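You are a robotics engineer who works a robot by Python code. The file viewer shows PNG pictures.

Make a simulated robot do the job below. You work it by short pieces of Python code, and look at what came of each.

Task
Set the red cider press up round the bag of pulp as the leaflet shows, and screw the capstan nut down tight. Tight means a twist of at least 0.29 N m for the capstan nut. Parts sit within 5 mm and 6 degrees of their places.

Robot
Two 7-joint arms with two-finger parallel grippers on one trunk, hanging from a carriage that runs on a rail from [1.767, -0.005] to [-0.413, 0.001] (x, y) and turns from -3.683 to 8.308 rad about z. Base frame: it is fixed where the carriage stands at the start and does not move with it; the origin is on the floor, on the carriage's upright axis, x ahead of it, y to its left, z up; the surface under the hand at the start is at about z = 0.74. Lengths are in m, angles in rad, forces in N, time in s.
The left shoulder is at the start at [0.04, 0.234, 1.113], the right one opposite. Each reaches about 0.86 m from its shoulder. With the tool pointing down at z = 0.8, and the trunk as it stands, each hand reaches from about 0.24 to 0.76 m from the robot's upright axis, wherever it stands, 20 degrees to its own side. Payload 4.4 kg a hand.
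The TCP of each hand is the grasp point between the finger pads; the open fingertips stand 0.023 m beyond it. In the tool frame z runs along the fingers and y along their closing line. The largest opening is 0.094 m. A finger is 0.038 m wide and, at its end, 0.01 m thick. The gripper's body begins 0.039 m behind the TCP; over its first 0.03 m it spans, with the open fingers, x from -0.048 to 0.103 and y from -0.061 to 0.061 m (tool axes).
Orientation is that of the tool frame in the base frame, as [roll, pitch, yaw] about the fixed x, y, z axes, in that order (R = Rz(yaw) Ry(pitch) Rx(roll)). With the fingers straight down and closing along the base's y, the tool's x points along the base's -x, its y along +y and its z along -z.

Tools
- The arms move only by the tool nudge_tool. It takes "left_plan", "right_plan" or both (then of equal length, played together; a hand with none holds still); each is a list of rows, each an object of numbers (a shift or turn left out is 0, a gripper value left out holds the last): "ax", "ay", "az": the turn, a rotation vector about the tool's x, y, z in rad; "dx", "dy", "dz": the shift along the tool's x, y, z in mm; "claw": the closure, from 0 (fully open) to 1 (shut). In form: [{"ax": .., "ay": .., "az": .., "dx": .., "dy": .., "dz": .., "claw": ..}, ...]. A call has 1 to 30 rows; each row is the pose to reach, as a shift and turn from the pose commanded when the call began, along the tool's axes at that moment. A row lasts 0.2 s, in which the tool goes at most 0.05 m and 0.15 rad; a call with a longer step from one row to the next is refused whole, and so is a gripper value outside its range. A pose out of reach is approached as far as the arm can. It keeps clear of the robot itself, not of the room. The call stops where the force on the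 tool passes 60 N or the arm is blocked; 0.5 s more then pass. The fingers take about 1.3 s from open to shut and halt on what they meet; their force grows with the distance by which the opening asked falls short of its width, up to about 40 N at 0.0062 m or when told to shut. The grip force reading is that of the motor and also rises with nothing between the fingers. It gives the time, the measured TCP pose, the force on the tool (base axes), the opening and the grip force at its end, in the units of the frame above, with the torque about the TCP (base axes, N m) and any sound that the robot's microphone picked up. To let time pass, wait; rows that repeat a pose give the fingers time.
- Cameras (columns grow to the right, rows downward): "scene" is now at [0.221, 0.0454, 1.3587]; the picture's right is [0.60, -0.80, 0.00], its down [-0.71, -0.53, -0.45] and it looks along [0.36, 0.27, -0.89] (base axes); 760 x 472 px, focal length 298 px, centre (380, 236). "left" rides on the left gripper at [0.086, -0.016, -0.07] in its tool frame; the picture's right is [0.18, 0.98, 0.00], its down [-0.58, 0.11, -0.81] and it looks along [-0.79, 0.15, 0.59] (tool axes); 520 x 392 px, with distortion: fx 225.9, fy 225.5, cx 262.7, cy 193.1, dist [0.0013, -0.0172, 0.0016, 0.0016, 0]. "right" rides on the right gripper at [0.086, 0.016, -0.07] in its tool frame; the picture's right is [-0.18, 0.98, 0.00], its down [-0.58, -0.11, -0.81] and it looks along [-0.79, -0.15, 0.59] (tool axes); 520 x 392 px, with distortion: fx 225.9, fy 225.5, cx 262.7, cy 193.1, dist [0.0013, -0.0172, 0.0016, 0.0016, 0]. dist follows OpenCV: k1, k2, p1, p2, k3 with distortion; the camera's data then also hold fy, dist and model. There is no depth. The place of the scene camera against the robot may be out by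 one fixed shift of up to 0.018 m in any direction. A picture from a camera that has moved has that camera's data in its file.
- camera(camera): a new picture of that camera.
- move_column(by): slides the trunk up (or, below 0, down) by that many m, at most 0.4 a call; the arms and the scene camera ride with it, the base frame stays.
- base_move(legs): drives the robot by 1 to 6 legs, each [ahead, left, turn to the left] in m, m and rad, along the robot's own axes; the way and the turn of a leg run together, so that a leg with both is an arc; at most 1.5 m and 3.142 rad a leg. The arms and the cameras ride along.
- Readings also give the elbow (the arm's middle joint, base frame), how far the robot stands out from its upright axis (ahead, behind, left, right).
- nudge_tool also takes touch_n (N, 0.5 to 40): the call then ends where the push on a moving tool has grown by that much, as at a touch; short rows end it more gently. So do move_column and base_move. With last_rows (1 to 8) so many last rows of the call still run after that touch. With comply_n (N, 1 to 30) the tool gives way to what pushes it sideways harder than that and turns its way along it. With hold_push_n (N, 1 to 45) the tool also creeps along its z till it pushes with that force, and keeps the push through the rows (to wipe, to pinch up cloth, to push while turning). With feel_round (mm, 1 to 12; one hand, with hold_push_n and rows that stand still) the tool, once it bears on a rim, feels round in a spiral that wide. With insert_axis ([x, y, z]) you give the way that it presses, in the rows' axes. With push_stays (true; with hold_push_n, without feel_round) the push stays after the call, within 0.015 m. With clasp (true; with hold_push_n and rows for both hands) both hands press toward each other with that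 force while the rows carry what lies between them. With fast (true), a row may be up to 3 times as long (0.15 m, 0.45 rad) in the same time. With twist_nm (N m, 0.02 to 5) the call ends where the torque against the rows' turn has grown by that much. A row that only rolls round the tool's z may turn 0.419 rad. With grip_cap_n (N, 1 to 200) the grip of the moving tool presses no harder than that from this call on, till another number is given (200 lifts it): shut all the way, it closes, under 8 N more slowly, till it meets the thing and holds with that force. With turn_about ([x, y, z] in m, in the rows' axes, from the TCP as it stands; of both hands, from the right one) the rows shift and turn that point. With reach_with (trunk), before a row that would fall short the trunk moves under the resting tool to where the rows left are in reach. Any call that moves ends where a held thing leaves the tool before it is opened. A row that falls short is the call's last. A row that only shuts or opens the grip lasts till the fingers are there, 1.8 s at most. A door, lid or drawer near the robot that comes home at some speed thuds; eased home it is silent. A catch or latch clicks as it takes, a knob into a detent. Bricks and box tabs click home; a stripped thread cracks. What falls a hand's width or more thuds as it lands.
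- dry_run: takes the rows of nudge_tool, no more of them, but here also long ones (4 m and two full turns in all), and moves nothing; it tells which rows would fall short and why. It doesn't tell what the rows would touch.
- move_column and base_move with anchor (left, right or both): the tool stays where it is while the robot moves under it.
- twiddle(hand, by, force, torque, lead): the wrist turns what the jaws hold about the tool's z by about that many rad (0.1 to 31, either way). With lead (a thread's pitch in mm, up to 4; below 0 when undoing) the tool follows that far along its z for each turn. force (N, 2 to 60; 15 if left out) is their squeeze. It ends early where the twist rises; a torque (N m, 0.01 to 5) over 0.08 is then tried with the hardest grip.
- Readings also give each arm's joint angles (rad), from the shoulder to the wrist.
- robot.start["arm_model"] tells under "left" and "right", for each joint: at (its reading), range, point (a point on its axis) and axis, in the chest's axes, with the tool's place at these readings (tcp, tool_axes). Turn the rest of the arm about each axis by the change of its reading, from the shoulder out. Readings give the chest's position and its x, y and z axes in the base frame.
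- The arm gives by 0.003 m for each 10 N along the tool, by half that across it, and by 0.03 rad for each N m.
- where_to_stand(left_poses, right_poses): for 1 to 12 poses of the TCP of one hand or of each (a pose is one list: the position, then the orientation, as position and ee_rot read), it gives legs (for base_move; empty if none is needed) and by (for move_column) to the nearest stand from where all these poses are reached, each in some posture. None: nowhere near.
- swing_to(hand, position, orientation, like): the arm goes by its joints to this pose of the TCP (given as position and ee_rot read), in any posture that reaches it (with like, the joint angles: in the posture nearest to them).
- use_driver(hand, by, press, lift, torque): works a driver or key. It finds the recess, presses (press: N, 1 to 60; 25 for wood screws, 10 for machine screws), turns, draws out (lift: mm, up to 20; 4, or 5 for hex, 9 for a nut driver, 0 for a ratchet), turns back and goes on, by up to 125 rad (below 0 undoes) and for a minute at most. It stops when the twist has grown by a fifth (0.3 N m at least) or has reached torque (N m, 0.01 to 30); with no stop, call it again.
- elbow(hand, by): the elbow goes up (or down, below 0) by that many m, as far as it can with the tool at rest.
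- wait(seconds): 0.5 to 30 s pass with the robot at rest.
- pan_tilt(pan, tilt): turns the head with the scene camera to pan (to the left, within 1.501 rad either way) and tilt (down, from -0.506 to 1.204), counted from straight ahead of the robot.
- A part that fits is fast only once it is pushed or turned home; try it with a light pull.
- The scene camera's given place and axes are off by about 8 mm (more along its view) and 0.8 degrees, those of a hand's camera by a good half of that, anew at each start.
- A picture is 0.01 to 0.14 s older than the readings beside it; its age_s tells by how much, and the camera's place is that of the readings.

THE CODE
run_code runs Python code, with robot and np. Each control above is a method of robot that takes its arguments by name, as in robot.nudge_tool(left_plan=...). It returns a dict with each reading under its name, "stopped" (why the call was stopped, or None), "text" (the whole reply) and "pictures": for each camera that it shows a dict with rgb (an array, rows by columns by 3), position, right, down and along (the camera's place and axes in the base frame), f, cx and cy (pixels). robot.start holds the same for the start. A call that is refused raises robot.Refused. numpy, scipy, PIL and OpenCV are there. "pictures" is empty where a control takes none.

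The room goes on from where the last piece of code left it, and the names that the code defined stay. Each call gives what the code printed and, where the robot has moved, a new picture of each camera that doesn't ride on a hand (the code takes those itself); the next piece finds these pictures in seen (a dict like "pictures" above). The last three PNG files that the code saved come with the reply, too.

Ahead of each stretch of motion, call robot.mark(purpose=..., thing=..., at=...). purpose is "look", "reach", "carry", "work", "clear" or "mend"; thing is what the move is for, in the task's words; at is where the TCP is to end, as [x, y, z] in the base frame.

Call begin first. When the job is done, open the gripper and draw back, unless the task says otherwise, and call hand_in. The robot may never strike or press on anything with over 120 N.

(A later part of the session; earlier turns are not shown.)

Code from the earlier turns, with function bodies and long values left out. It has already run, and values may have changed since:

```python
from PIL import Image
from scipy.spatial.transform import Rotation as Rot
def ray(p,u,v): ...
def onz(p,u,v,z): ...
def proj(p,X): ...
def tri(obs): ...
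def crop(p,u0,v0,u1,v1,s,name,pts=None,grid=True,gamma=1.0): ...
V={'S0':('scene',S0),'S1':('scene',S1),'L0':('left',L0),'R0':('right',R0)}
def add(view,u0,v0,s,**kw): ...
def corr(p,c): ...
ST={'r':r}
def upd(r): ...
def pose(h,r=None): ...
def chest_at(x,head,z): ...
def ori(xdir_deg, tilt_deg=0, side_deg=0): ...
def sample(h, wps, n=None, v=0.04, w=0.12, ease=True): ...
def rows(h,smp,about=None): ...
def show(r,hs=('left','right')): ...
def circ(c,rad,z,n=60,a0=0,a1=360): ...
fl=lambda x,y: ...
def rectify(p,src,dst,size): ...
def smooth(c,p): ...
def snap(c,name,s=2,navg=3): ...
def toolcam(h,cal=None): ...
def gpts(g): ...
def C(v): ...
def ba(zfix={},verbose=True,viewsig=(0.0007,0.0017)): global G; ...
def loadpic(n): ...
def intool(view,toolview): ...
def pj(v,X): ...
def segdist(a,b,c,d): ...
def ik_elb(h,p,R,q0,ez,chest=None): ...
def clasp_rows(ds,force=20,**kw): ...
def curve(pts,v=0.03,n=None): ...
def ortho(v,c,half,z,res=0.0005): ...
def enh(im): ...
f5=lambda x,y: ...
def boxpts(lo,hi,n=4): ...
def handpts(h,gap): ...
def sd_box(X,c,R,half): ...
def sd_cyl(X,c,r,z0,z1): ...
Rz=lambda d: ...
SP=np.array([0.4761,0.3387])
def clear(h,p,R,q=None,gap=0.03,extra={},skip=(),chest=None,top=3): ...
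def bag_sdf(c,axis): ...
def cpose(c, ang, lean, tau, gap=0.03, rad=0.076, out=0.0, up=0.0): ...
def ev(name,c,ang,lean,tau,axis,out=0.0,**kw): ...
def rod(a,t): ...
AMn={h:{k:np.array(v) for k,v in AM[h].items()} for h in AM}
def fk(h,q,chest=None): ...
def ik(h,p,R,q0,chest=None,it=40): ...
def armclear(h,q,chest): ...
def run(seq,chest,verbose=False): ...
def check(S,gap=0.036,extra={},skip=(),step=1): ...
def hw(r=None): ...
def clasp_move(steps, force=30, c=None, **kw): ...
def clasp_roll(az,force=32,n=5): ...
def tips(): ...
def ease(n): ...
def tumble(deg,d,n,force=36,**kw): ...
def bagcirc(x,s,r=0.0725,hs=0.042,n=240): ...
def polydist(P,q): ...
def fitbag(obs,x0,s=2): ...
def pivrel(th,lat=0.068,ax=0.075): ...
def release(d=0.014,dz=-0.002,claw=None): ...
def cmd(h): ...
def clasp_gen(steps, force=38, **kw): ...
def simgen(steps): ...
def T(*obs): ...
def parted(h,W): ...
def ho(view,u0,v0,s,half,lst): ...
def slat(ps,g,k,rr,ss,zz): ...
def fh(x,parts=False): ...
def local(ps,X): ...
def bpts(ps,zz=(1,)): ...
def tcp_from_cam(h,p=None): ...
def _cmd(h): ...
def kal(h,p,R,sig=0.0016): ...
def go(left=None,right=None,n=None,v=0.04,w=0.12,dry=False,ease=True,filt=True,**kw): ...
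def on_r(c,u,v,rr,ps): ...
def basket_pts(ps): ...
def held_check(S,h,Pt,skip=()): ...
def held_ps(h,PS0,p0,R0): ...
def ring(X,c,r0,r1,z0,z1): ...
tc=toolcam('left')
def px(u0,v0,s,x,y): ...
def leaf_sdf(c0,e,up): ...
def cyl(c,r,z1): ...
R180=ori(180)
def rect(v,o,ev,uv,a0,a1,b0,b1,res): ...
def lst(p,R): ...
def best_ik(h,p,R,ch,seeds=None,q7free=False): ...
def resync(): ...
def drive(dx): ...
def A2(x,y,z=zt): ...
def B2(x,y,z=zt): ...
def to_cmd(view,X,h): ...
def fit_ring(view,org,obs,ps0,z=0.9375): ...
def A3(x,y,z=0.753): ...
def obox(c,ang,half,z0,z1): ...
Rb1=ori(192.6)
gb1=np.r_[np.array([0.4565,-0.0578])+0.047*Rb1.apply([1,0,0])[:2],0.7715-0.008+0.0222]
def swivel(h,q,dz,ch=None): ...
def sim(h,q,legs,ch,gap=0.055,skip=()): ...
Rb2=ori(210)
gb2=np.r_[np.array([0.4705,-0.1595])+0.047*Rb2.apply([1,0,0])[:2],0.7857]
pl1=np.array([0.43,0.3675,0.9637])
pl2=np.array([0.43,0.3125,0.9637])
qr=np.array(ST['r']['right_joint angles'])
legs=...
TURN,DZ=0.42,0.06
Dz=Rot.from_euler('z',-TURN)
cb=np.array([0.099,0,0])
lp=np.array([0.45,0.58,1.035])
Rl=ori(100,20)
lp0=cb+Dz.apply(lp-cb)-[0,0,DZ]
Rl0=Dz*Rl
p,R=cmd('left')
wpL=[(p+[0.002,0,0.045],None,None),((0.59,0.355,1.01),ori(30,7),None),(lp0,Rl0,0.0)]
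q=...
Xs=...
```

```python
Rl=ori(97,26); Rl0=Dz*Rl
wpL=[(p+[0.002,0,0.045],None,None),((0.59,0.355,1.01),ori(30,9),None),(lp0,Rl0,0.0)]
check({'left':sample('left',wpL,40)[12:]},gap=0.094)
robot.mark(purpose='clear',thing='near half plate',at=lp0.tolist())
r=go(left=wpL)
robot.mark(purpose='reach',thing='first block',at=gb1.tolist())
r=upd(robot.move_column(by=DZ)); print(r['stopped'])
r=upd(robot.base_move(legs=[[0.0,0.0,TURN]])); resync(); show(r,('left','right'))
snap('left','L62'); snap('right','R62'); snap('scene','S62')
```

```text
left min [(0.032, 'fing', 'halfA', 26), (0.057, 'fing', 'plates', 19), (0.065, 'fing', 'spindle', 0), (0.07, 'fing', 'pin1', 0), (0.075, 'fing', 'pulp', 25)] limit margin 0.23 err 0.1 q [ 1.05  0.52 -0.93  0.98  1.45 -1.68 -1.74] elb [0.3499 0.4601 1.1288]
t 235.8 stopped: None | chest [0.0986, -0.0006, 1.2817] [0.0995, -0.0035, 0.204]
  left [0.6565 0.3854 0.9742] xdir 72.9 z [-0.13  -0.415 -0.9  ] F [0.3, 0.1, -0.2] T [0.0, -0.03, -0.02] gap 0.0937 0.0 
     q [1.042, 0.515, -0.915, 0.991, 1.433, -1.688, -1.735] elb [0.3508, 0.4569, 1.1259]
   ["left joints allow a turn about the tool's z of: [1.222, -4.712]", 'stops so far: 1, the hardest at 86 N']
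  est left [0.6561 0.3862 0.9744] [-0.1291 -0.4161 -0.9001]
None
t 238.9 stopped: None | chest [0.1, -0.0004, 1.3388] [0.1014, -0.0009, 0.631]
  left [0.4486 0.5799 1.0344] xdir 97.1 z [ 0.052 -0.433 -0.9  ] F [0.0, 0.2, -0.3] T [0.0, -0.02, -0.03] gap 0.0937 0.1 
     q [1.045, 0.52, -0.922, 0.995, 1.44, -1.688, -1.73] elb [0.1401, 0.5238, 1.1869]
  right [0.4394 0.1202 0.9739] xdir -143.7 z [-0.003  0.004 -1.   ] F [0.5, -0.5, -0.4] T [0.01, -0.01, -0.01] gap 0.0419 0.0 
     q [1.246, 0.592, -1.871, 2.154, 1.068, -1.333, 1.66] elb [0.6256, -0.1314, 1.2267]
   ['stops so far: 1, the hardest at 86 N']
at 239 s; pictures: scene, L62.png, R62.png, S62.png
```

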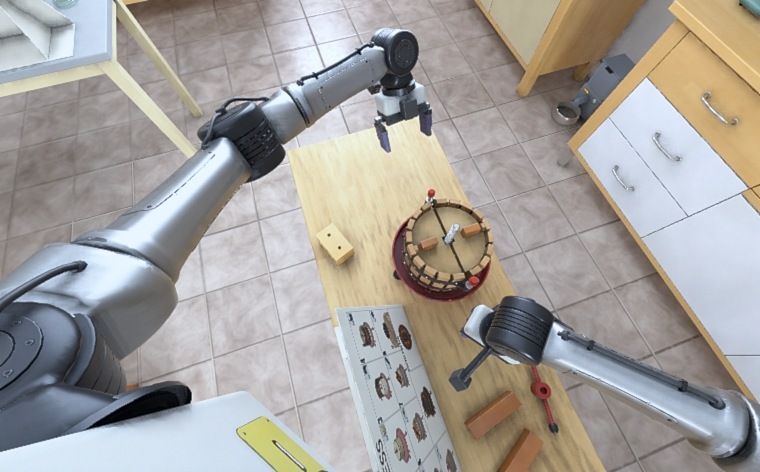

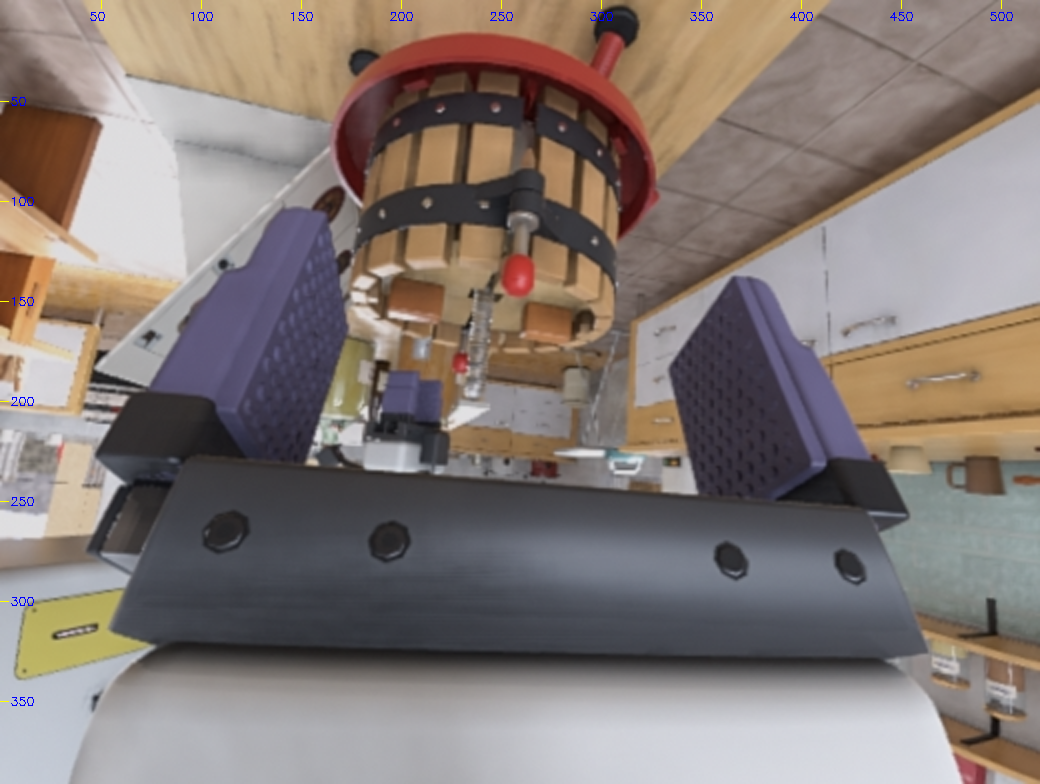

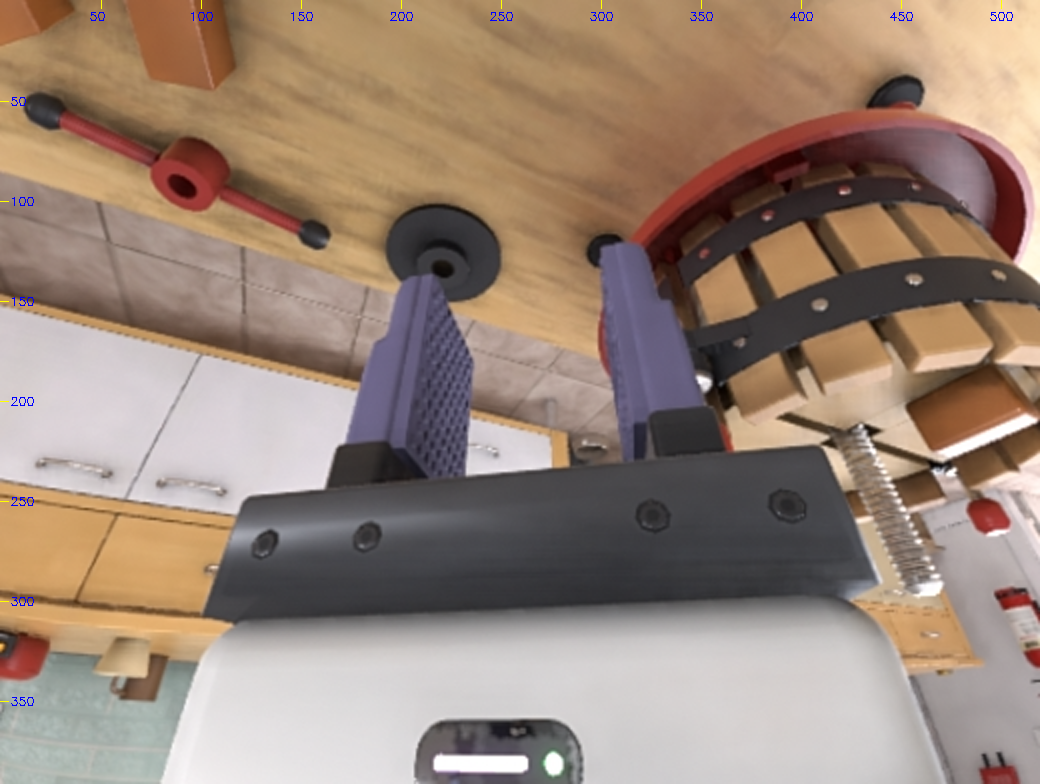

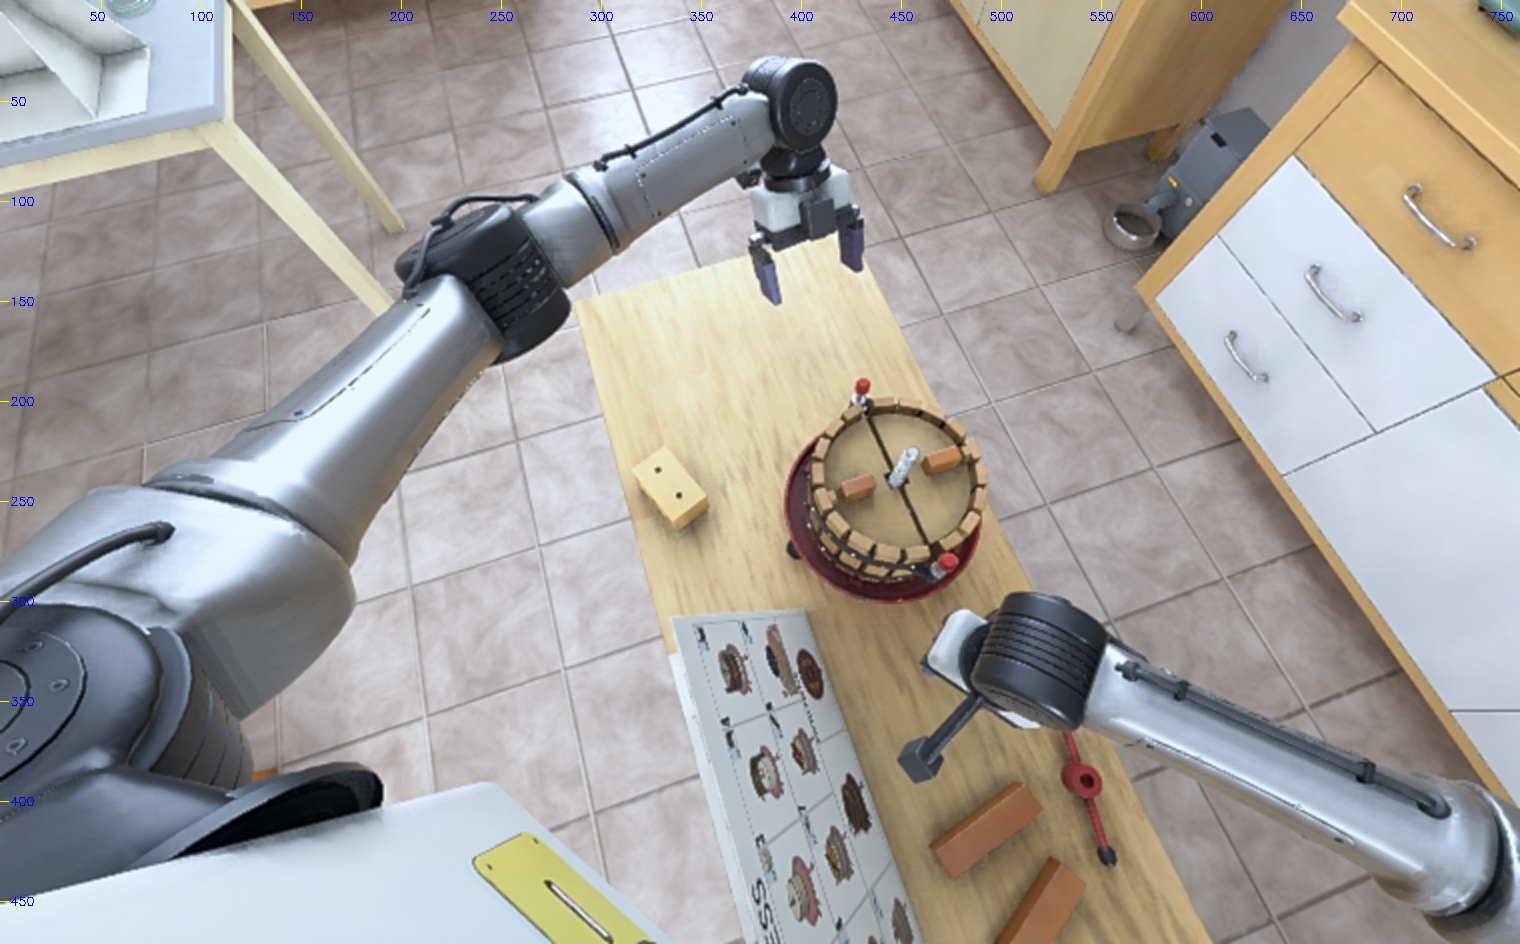

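```python
wpR=[((0.425,0.0,0.92),ori(200),0.42),(gb1+[0.003,0.002,0.06],Rb1,0.42),(gb1+[0,0,0.035],Rb1,0.42)]
S=go(right=wpR,dry=True); check({'right':sample('right',wpR,30)},gap=0.055)
r=go(right=wpR)
snap('right','R63'); snap('scene','S63')
crop(V['R63'][1],170,20,370,240,5,'a.png',gamma=1.2)
crop(V['L62'][1],165,110,320,215,7,'b.png')
snap('right','R63')
```

```text
9 every row is in reach
right min [(0.029, 'fing', 'b1', 29), (0.032, 'cam', 'leaf', 29), (0.049, 'camarm', 'leaf', 29), (0.056, 'fing', 'b2', 29), (0.072, 'fing', 'pin2', 0)] limit margin 0.20 err 0.1 q [ 0.83  0.91 -2.05  2.13  0.48 -1.09  2.06] elb [ 0.5776 -0.2871  1.159 ]
t 241.1 stopped: None | chest [0.0988, -0.0015, 1.3375] [0.1014, -0.0009, 0.633]
  right [ 0.4097 -0.0681  0.8204] xdir -167.0 z [-0.003 -0.    -1.   ] F [-0.8, 0.1, -0.1] T [0.03, 0.02, -0.01] gap 0.055 0.1 
     q [0.82, 0.916, -2.032, 2.135, 0.489, -1.086, 2.039] elb [0.5767, -0.2872, 1.1578]
   ["right joints allow a turn about the tool's z of: [2.793, -5.411]", 'stops so far: 1, the hardest at 86 N']
  est right [ 0.4106 -0.0677  0.8204] [-0.0018 -0.0006 -1.    ]
at 241 s; pictures: scene, a.png, b.png, R63.png
```

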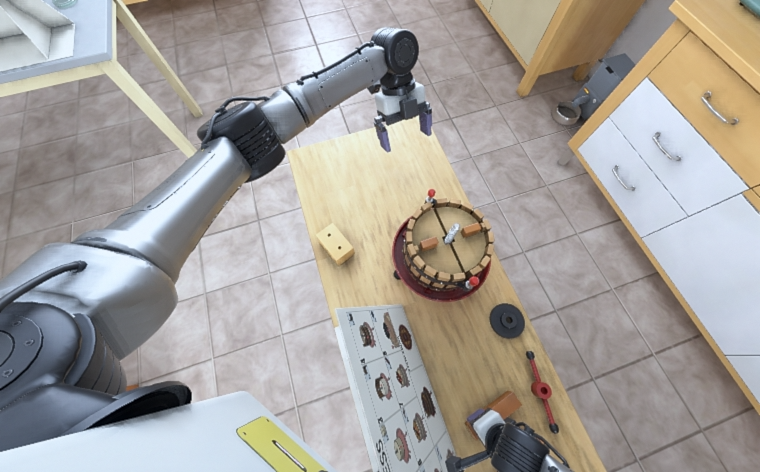

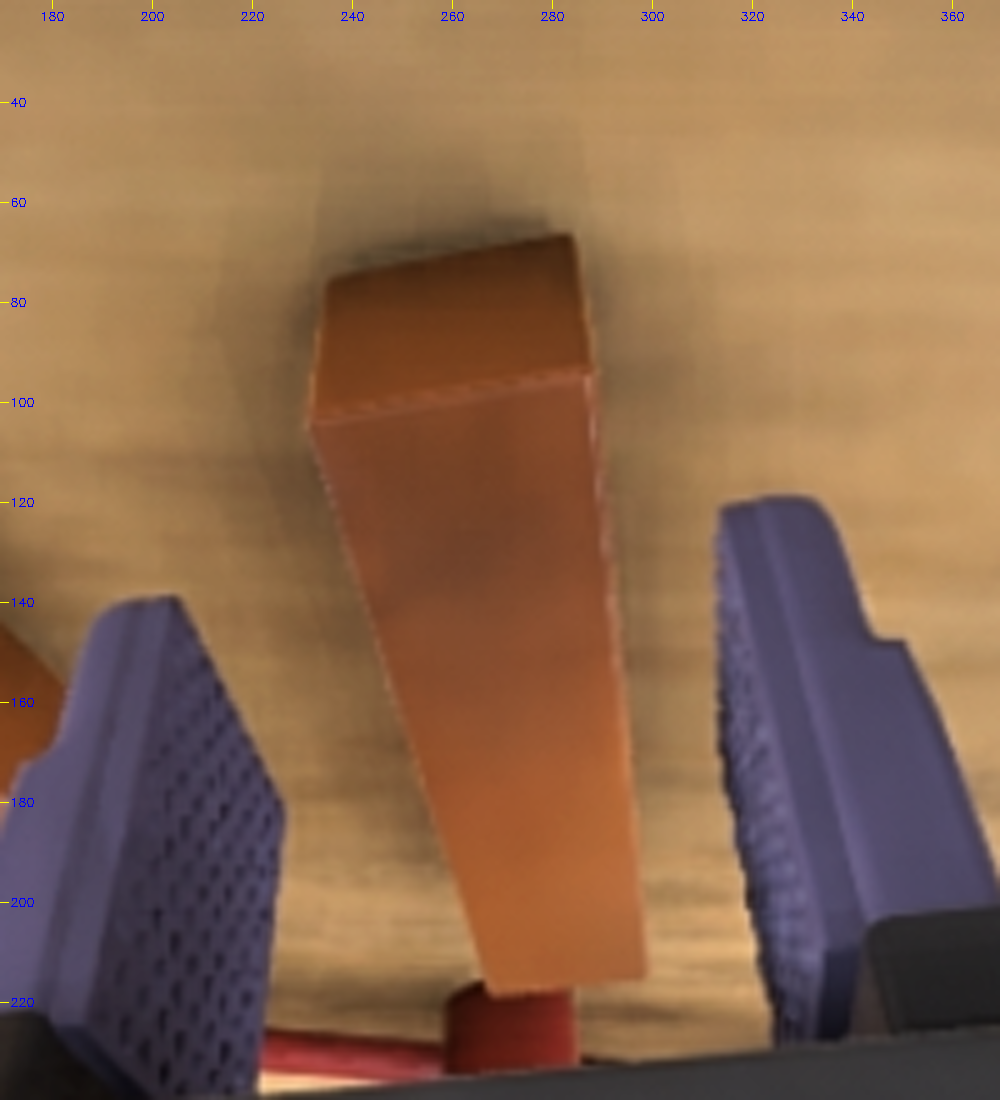

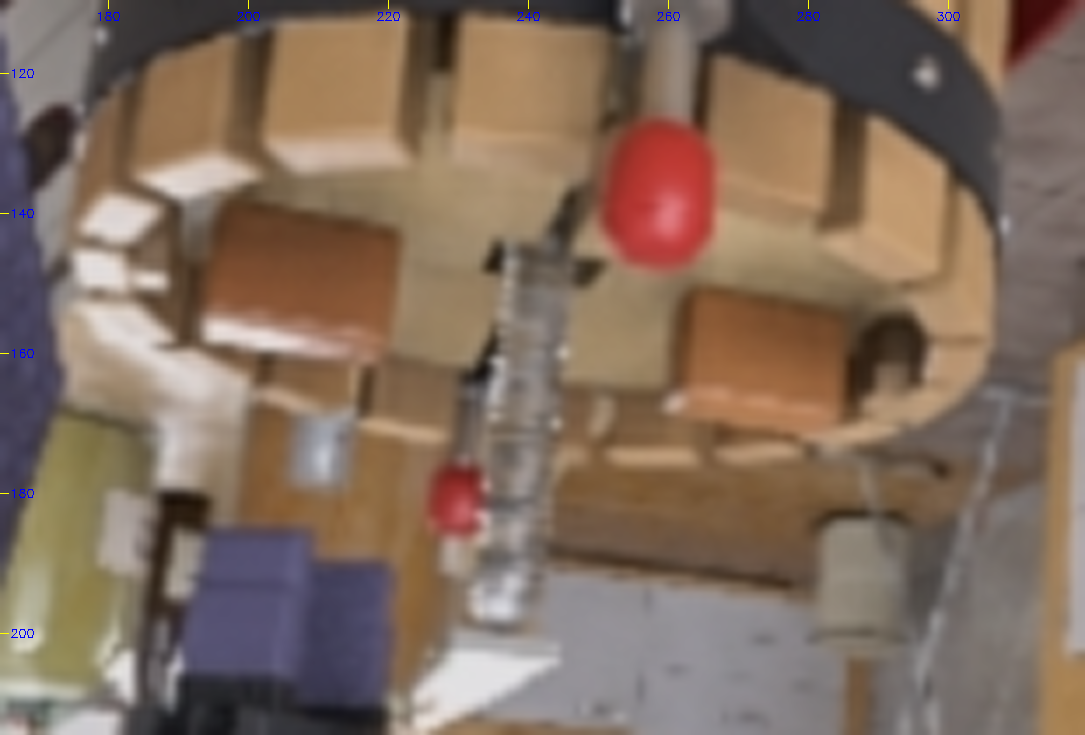

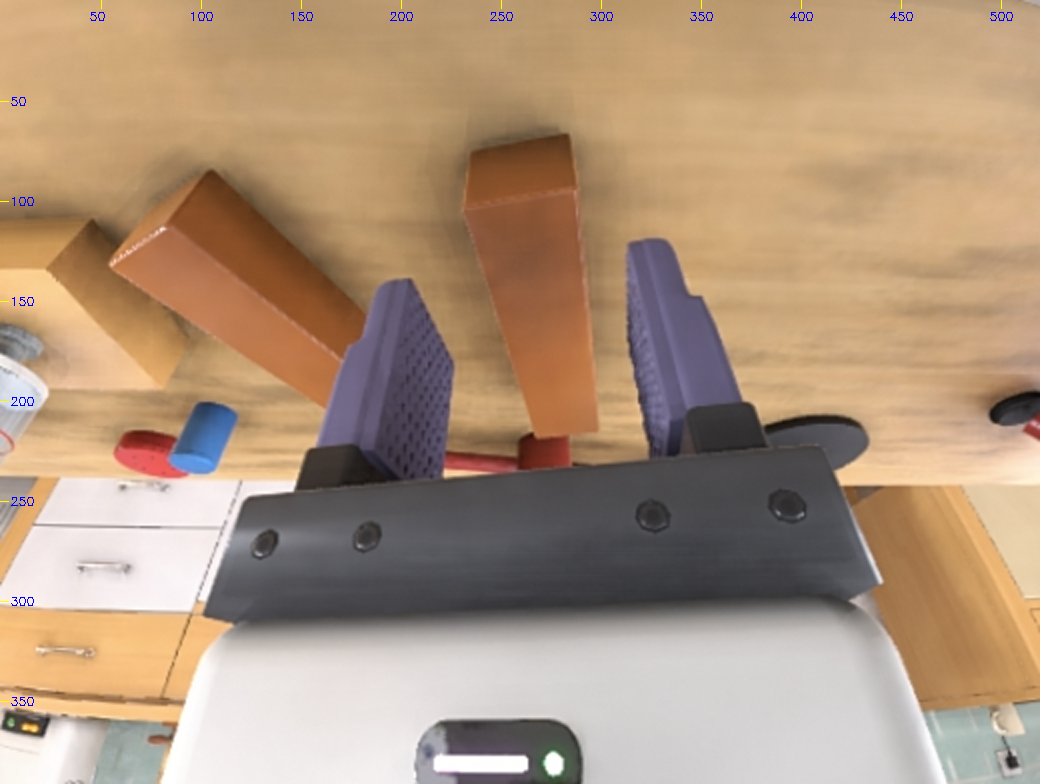

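```python
tr=toolcam('right')
def Q(x,y,z,org=(170,20,5),cam=None): return onz(cam or tr,*px(*org,x,y),z)
for zb in (0.079,0.081,0.083):
    B=[Q(*a,zb) for a in ((326,280),(574,232))]
    zs=np.linspace(0.04,0.06,81); er=[sum(np.linalg.norm(Q(*a,z)[:2]-b[:2]) for a,b in zip(((307,425),(594,371)),B)) for z in zs]; z=zs[np.argmin(er)]
    Tt=[Q(*a,z) for a in ((307,425),(594,371),(491,997),(648,977))]
    print(zb,z,'h',zb-z,'w',np.linalg.norm(B[0]-B[1]).round(4),[t.round(4).tolist() for t in Tt])
c=C('L62')
def ony(c,u,v,y):
    d=ray(c,u,v); o=np.array(c['position']); return o+d*(y-o[1])/d[1]
print('handle -x',[ony(c,*px(165,110,7,*a),0.3485).round(4).tolist() for a in ((222,198),(402,232),(382,348),(200,318))])
print('handle +x',[ony(c,*px(165,110,7,*a),0.3485).round(4).tolist() for a in ((692,286),(850,315),(845,415),(672,395))])
print('spindle top',ony(c,*px(165,110,7,497,612),0.34), 'slat top', ony(c,*px(165,110,7,520,152),0.34+0.098))
```

```text
0.079 0.04575 h 0.03325 w 0.0327 [[0.0206, -0.0149, 0.0458], [0.0208, 0.0178, 0.0457], [-0.1127, -0.0164, 0.0458], [-0.1111, 0.016, 0.0458]]
0.081 0.04725 h 0.03375 w 0.0331 [[0.0197, -0.0153, 0.0472], [0.0199, 0.0178, 0.0472], [-0.1153, -0.0168, 0.0472], [-0.1137, 0.016, 0.0472]]
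0.083 0.04875 h 0.03425 w 0.0335 [[0.0188, -0.0157, 0.0487], [0.019, 0.0179, 0.0487], [-0.1179, -0.0173, 0.0488], [-0.1162, 0.016, 0.0488]]
handle -x [[0.4052, 0.3485, 0.9213], [0.4431, 0.3485, 0.9214], [0.4419, 0.3485, 0.9482], [0.4043, 0.3485, 0.9483]]
handle +x [[0.5091, 0.3485, 0.9213], [0.5479, 0.3485, 0.9211], [0.5483, 0.3485, 0.9456], [0.5066, 0.3485, 0.9478]]
spindle top [0.4738 0.34   1.0004] slat top [0.4541 0.438  0.9407]
at 241 s; pictures: none, as the robot has not moved
```

```python
p,R=cmd('right')
Rq=R*Rot.from_euler('z',np.radians(0.7)); xd=Rq.apply([1,0,0]); Rq=ori(np.degrees(np.arctan2(xd[1],xd[0])))
q=p+R.apply([0,0.001,0.0323]); print(q)
robot.mark(purpose='reach',thing='first block',at=q.tolist())
r=go(right=[(q,Rq,0.52)],n=4)
r=go(right=[(cmd('right')[0],None,1.0)],n=1,ease=False)
snap('right','R64'); crop(V['R64'][1],170,60,370,260,5,'a.png',gamma=0.9)
```

```text
[ 0.4103 -0.0668  0.7881]
t 242.3 stopped: None | chest [0.1001, -0.001, 1.339] [0.1014, -0.0009, 0.633]
  right [ 0.4097 -0.0665  0.7881] xdir -168.0 z [-0.004  0.003 -1.   ] F [0.6, -0.7, -0.1] T [0.03, 0.02, -0.03] gap 0.0449 0.1 
     q [0.778, 0.869, -2.037, 2.03, 0.464, -1.026, 2.061] elb [0.5717, -0.2808, 1.1404]
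   ["right joints allow a turn about the tool's z of: [2.793, -5.411]", 'stops so far: 1, the hardest at 86 N']
  est right [ 0.4101 -0.0665  0.7882] [-0.0022  0.0016 -1.    ]
t 243.2 stopped: None | chest [0.1001, -0.0009, 1.339] [0.1014, -0.0009, 0.633]
  right [ 0.4083 -0.0656  0.7875] xdir -168.0 z [ 0.001  0.003 -1.   ] F [-0.1, -0.2, -1.5] T [0.03, -0.03, -0.01] gap 0.0332 39.8 
     q [0.777, 0.867, -2.035, 2.03, 0.461, -1.031, 2.065] elb [0.5693, -0.2771, 1.1372]
   ["right joints allow a turn about the tool's z of: [2.793, -5.411]", 'stops so far: 1, the hardest at 86 N']
  est right [ 0.4098 -0.0663  0.788 ] [ 0.0002  0.0017 -1.    ]
at 243 s; pictures: scene, R64.png, a.png
```

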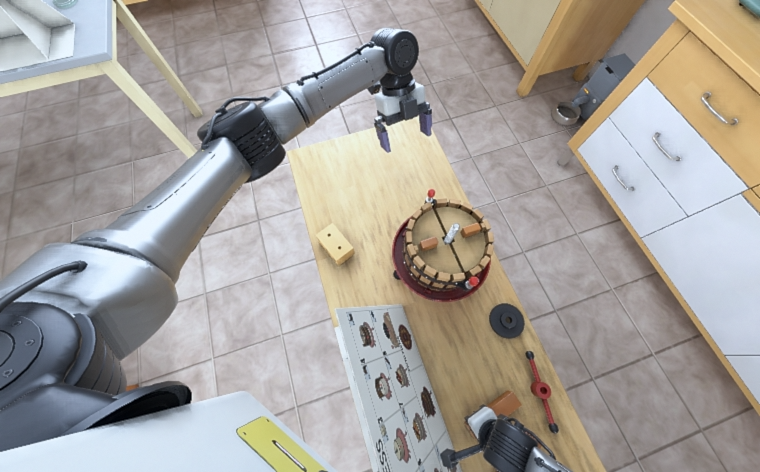

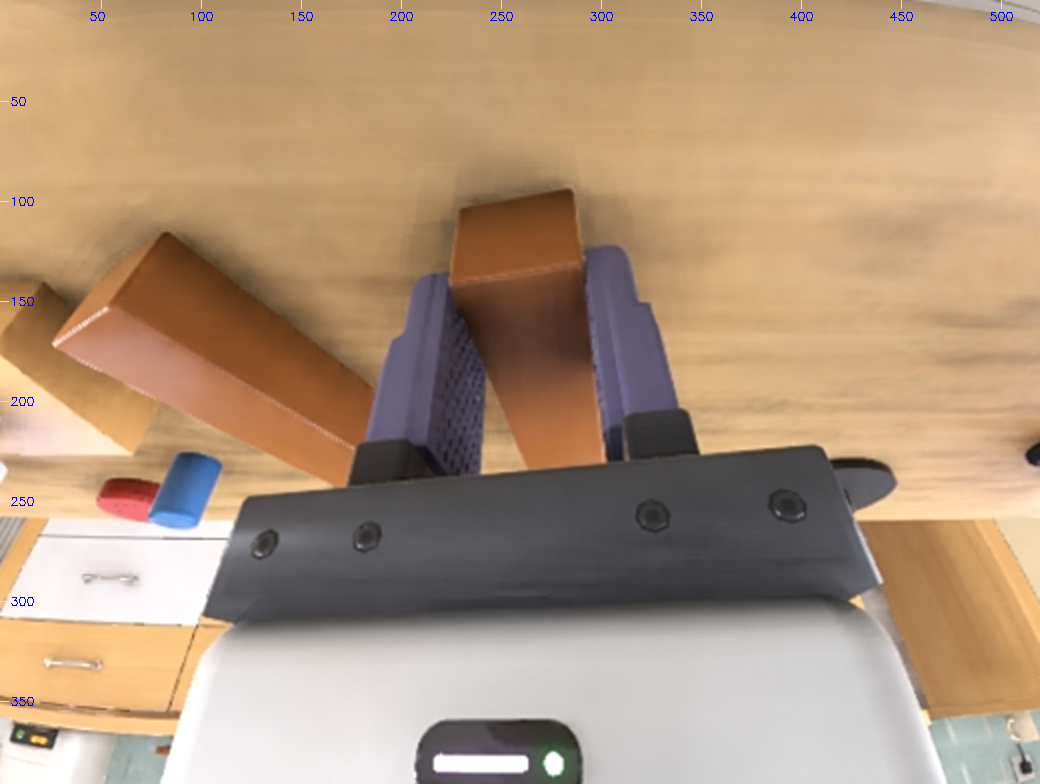

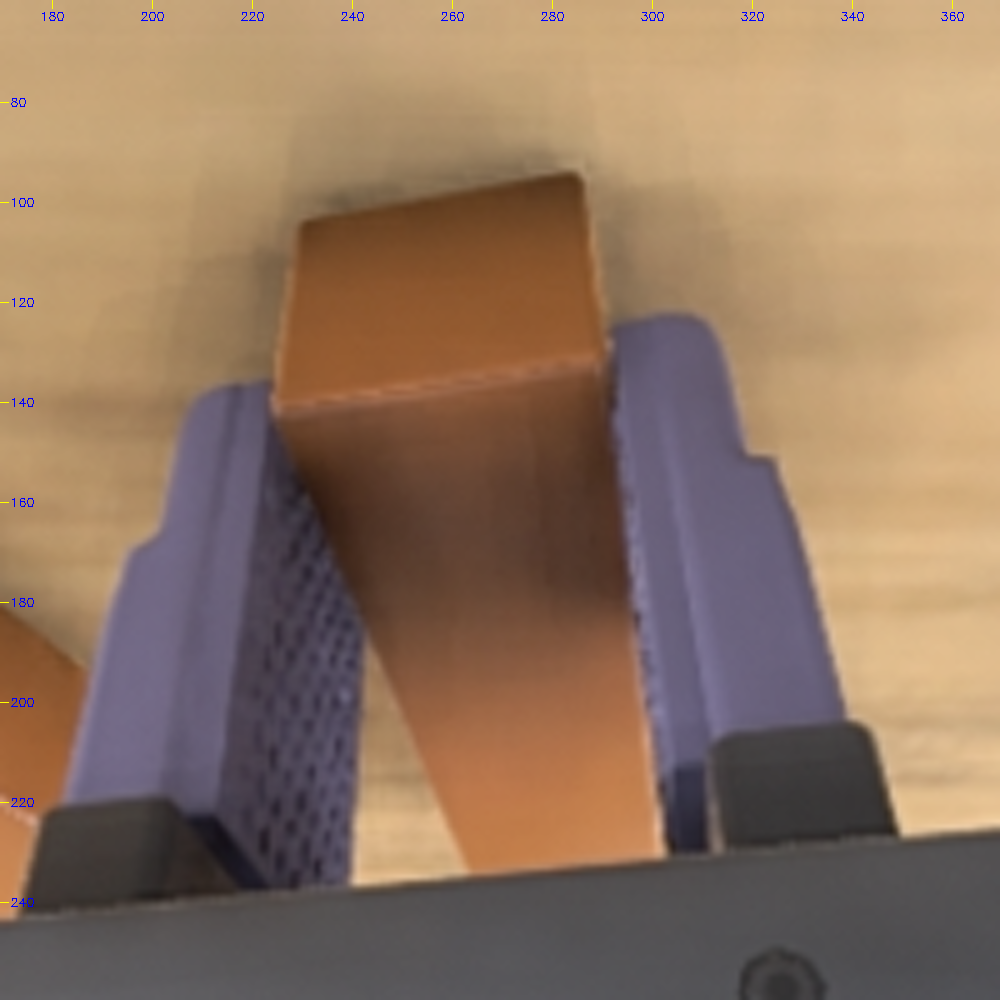

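```python
o=(170,60,5)
for zb in (0.046,0.048,0.05):
    B=[Q(*a,zb,o) for a in ((299,221),(582,171))]
    zs=np.linspace(0.005,0.025,81); er=[sum(np.linalg.norm(Q(*a,z,o)[:2]-b[:2]) for a,b in zip(((272,410),(612,359)),B)) for z in zs]; z=zs[np.argmin(er)]
    Tt=[Q(*a,z,o) for a in ((272,410),(612,359),(470,876),(666,856))]
    print(zb,z,'h',zb-z,'w',np.linalg.norm(B[0]-B[1]).round(4),[t.round(4).tolist() for t in Tt])
p,R=cmd('right')
pl1=np.array([0.477-0.047,0.340+0.028,0.9665])
robot.mark(purpose='carry',thing='first block',at=pl1.tolist())
r=go(right=[(p+[0.004,0.003,0.035],None,None)],n=3)
snap('right','R65'); 
a=crop(V['R65'][1],170,60,370,260,5,None,gamma=0.9); Image.fromarray(a).save('a.png')
```

```text
0.046 0.013750000000000002 h 0.03225 w 0.0323 [[0.0212, -0.0158, 0.0137], [0.0209, 0.0171, 0.0137], [-0.0831, -0.0157, 0.0137], [-0.0823, 0.0173, 0.0137]]
0.048 0.01525 h 0.03275 w 0.0328 [[0.02, -0.0163, 0.0152], [0.0196, 0.0171, 0.0152], [-0.0861, -0.0163, 0.0152], [-0.0853, 0.0173, 0.0152]]
0.05 0.01675 h 0.03325 w 0.0334 [[0.0187, -0.0169, 0.0168], [0.0184, 0.0171, 0.0168], [-0.0892, -0.0168, 0.0168], [-0.0884, 0.0174, 0.0168]]
t 244.3 stopped: None | chest [0.099, -0.0018, 1.3377] [0.1014, -0.0009, 0.633]
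  right [ 0.4124 -0.0645  0.8226] xdir -168.0 z [-0.     0.001 -1.   ] F [-1.5, -0.2, -2.2] T [0.02, 0.03, 0.01] gap 0.0332 39.6 
     q [0.838, 0.911, -2.039, 2.14, 0.499, -1.093, 2.059] elb [0.576, -0.2839, 1.1589]
   ["right joints allow a turn about the tool's z of: [2.793, -5.411]", 'stops so far: 1, the hardest at 86 N']
  est right [ 0.4136 -0.0635  0.8229] [ 0.      0.0008 -1.    ]
at 244 s; pictures: scene, R65.png, a.png
```

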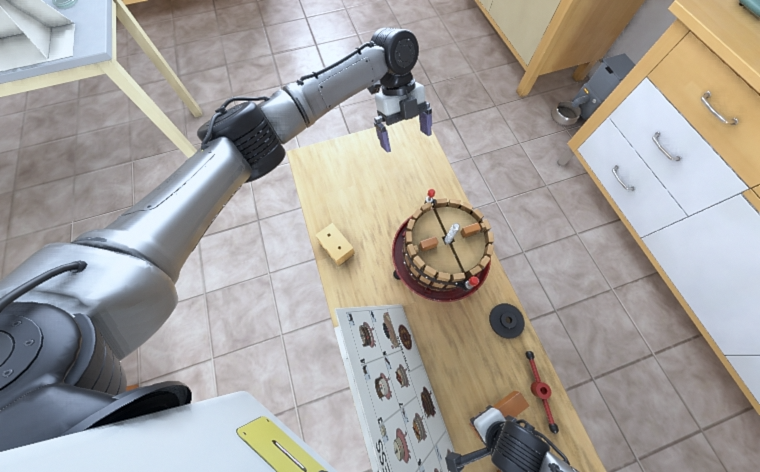

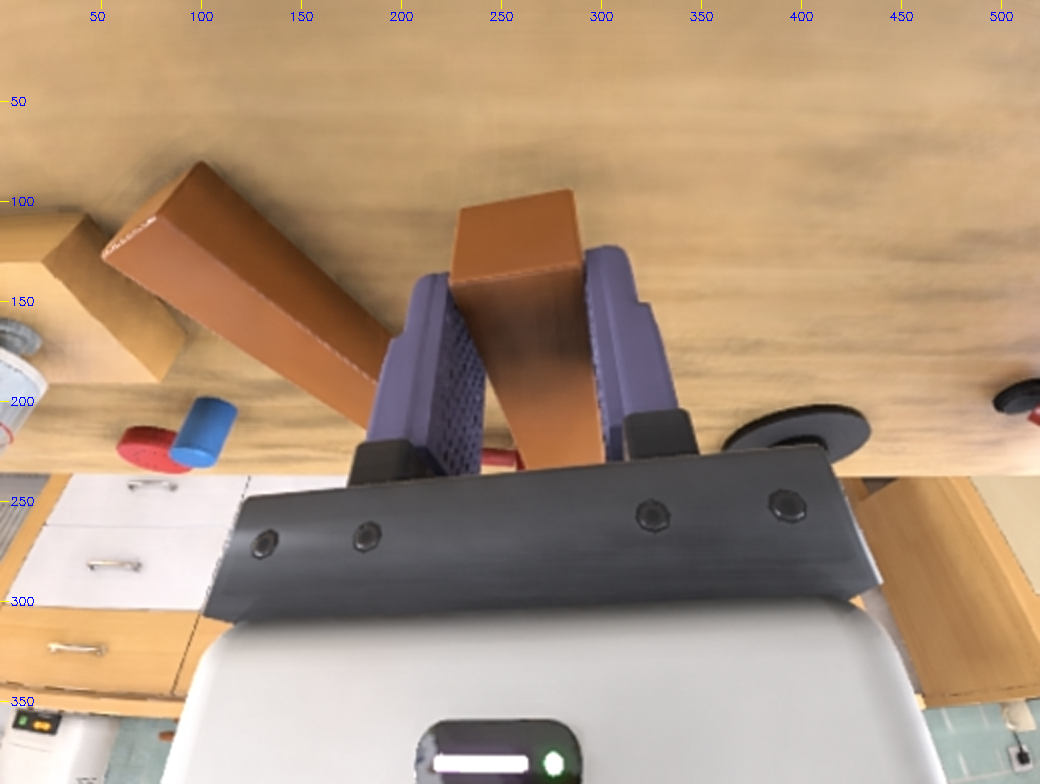

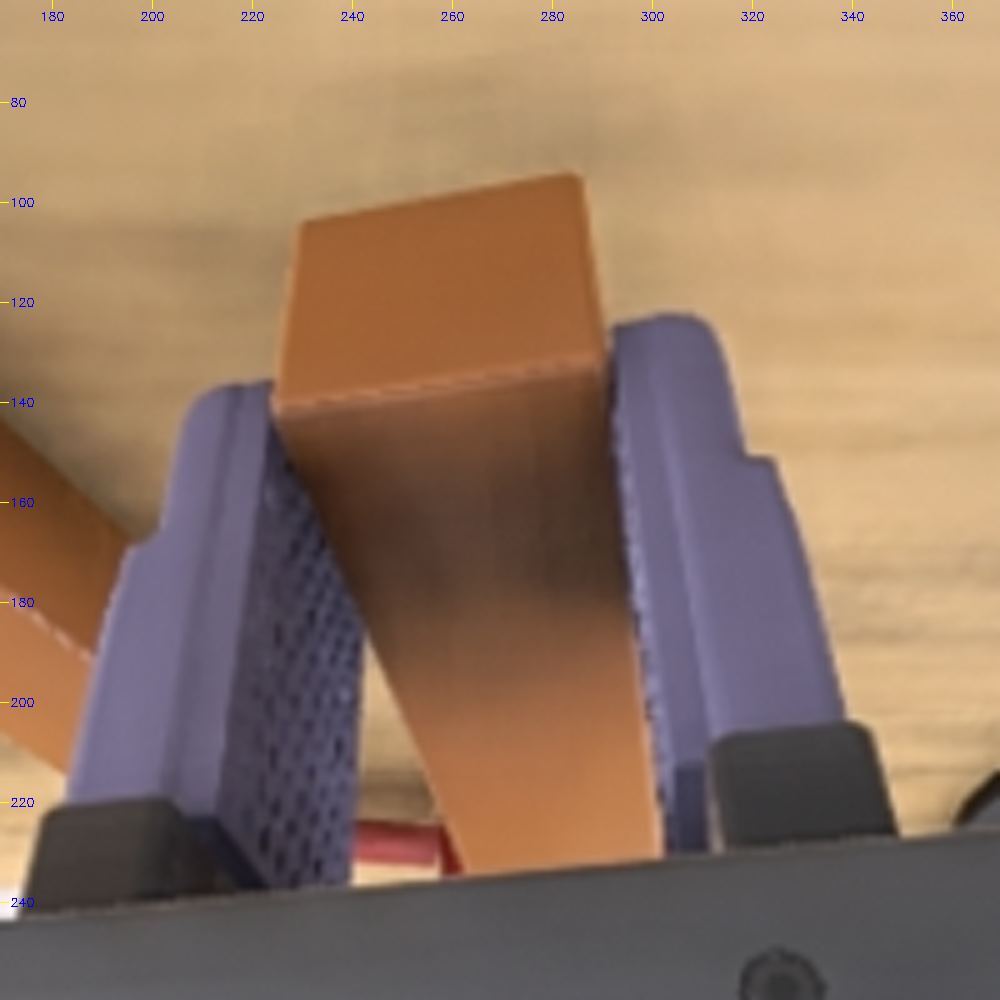

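```python
HK=np.array([[x,y,z] for x in np.linspace(0.02,-0.114,28) for y in (-0.0165,0,0.0165) for z in (0.015,0.0485)])
hov=pl1+[0,0.006,0.032]
wpR=[((0.425,0.07,0.98),ori(186),None),((0.43,0.24,1.075),R180,None),((0.43,0.355,1.075),R180,None),(hov+[0,0.003,0.04],R180,None),(hov,R180,None)]
S=go(right=wpR,dry=True,v=0.03); S2={'right':sample('right',wpR,90,0.03)}; check(S2,gap=0.033,skip=('b1',)); held_check(S2,'right',HK,skip=('b1',))
```

```text
22 every row is in reach
right min [(0.021, 'fing', 'spindle', 87), (0.031, 'hold', 'spindle', 89), (0.034, 'fing', 'plates', 89), (0.037, 'cam', 'leaf', 0), (0.038, 'fing', 'halfA', 89)] limit margin 0.19 err 0.1 q [ 1.24 -0.01 -1.64  1.32  1.26 -1.43  1.99] elb [0.535  0.069  1.2144]
[('spindle', (0.0108, 80)), ('halfA', (0.012, 89)), ('plates', (0.013, 89)), ('table', (0.0375, 0)), ('nut', (0.0425, 0)), ('pulp', (0.047, 89))]
at 244 s; pictures: scene
```

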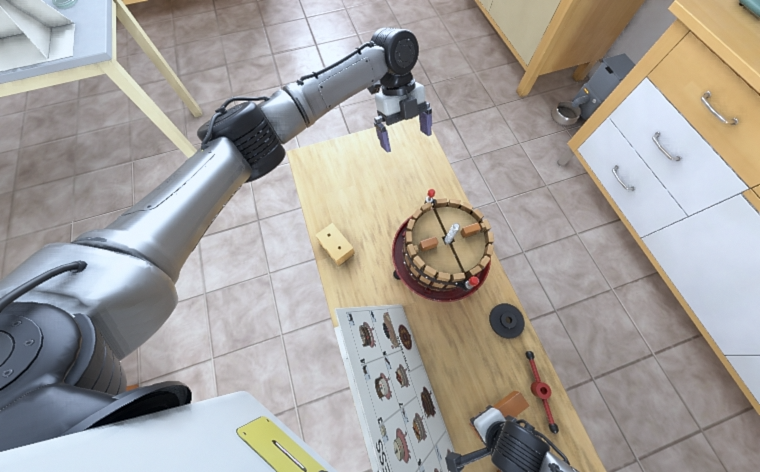

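```python
r=go(right=wpR,v=0.03)
snap('right','R66'); snap('left','L66'); snap('scene','S66')
crop(V['R66'][1],100,20,420,260,4,'a.png')
crop(V['L66'][1],165,110,320,235,7,'b.png')
crop(V['S66'][1],385,175,505,305,9,'c.png')
```

```text
t 249.0 stopped: None | chest [0.0988, -0.0007, 1.3402] [0.1014, -0.0009, 0.633]
  right [0.4287 0.3737 1.001 ] xdir -179.9 z [ 0.002  0.005 -1.   ] F [-0.4, 0.1, -1.8] T [-0.01, 0.06, 0.02] gap 0.0332 40.0 
     q [1.237, 0.0, -1.634, 1.34, 1.253, -1.433, 2.002] elb [0.5367, 0.0721, 1.2115]
   ["right joints allow a turn about the tool's z of: [1.047, -4.887]", 'stops so far: 1, the hardest at 86 N']
  est right [0.4303 0.3743 1.0002] [ 0.0018  0.0036 -1.    ]
at 249 s; pictures: scene, a.png, b.png, c.png
```

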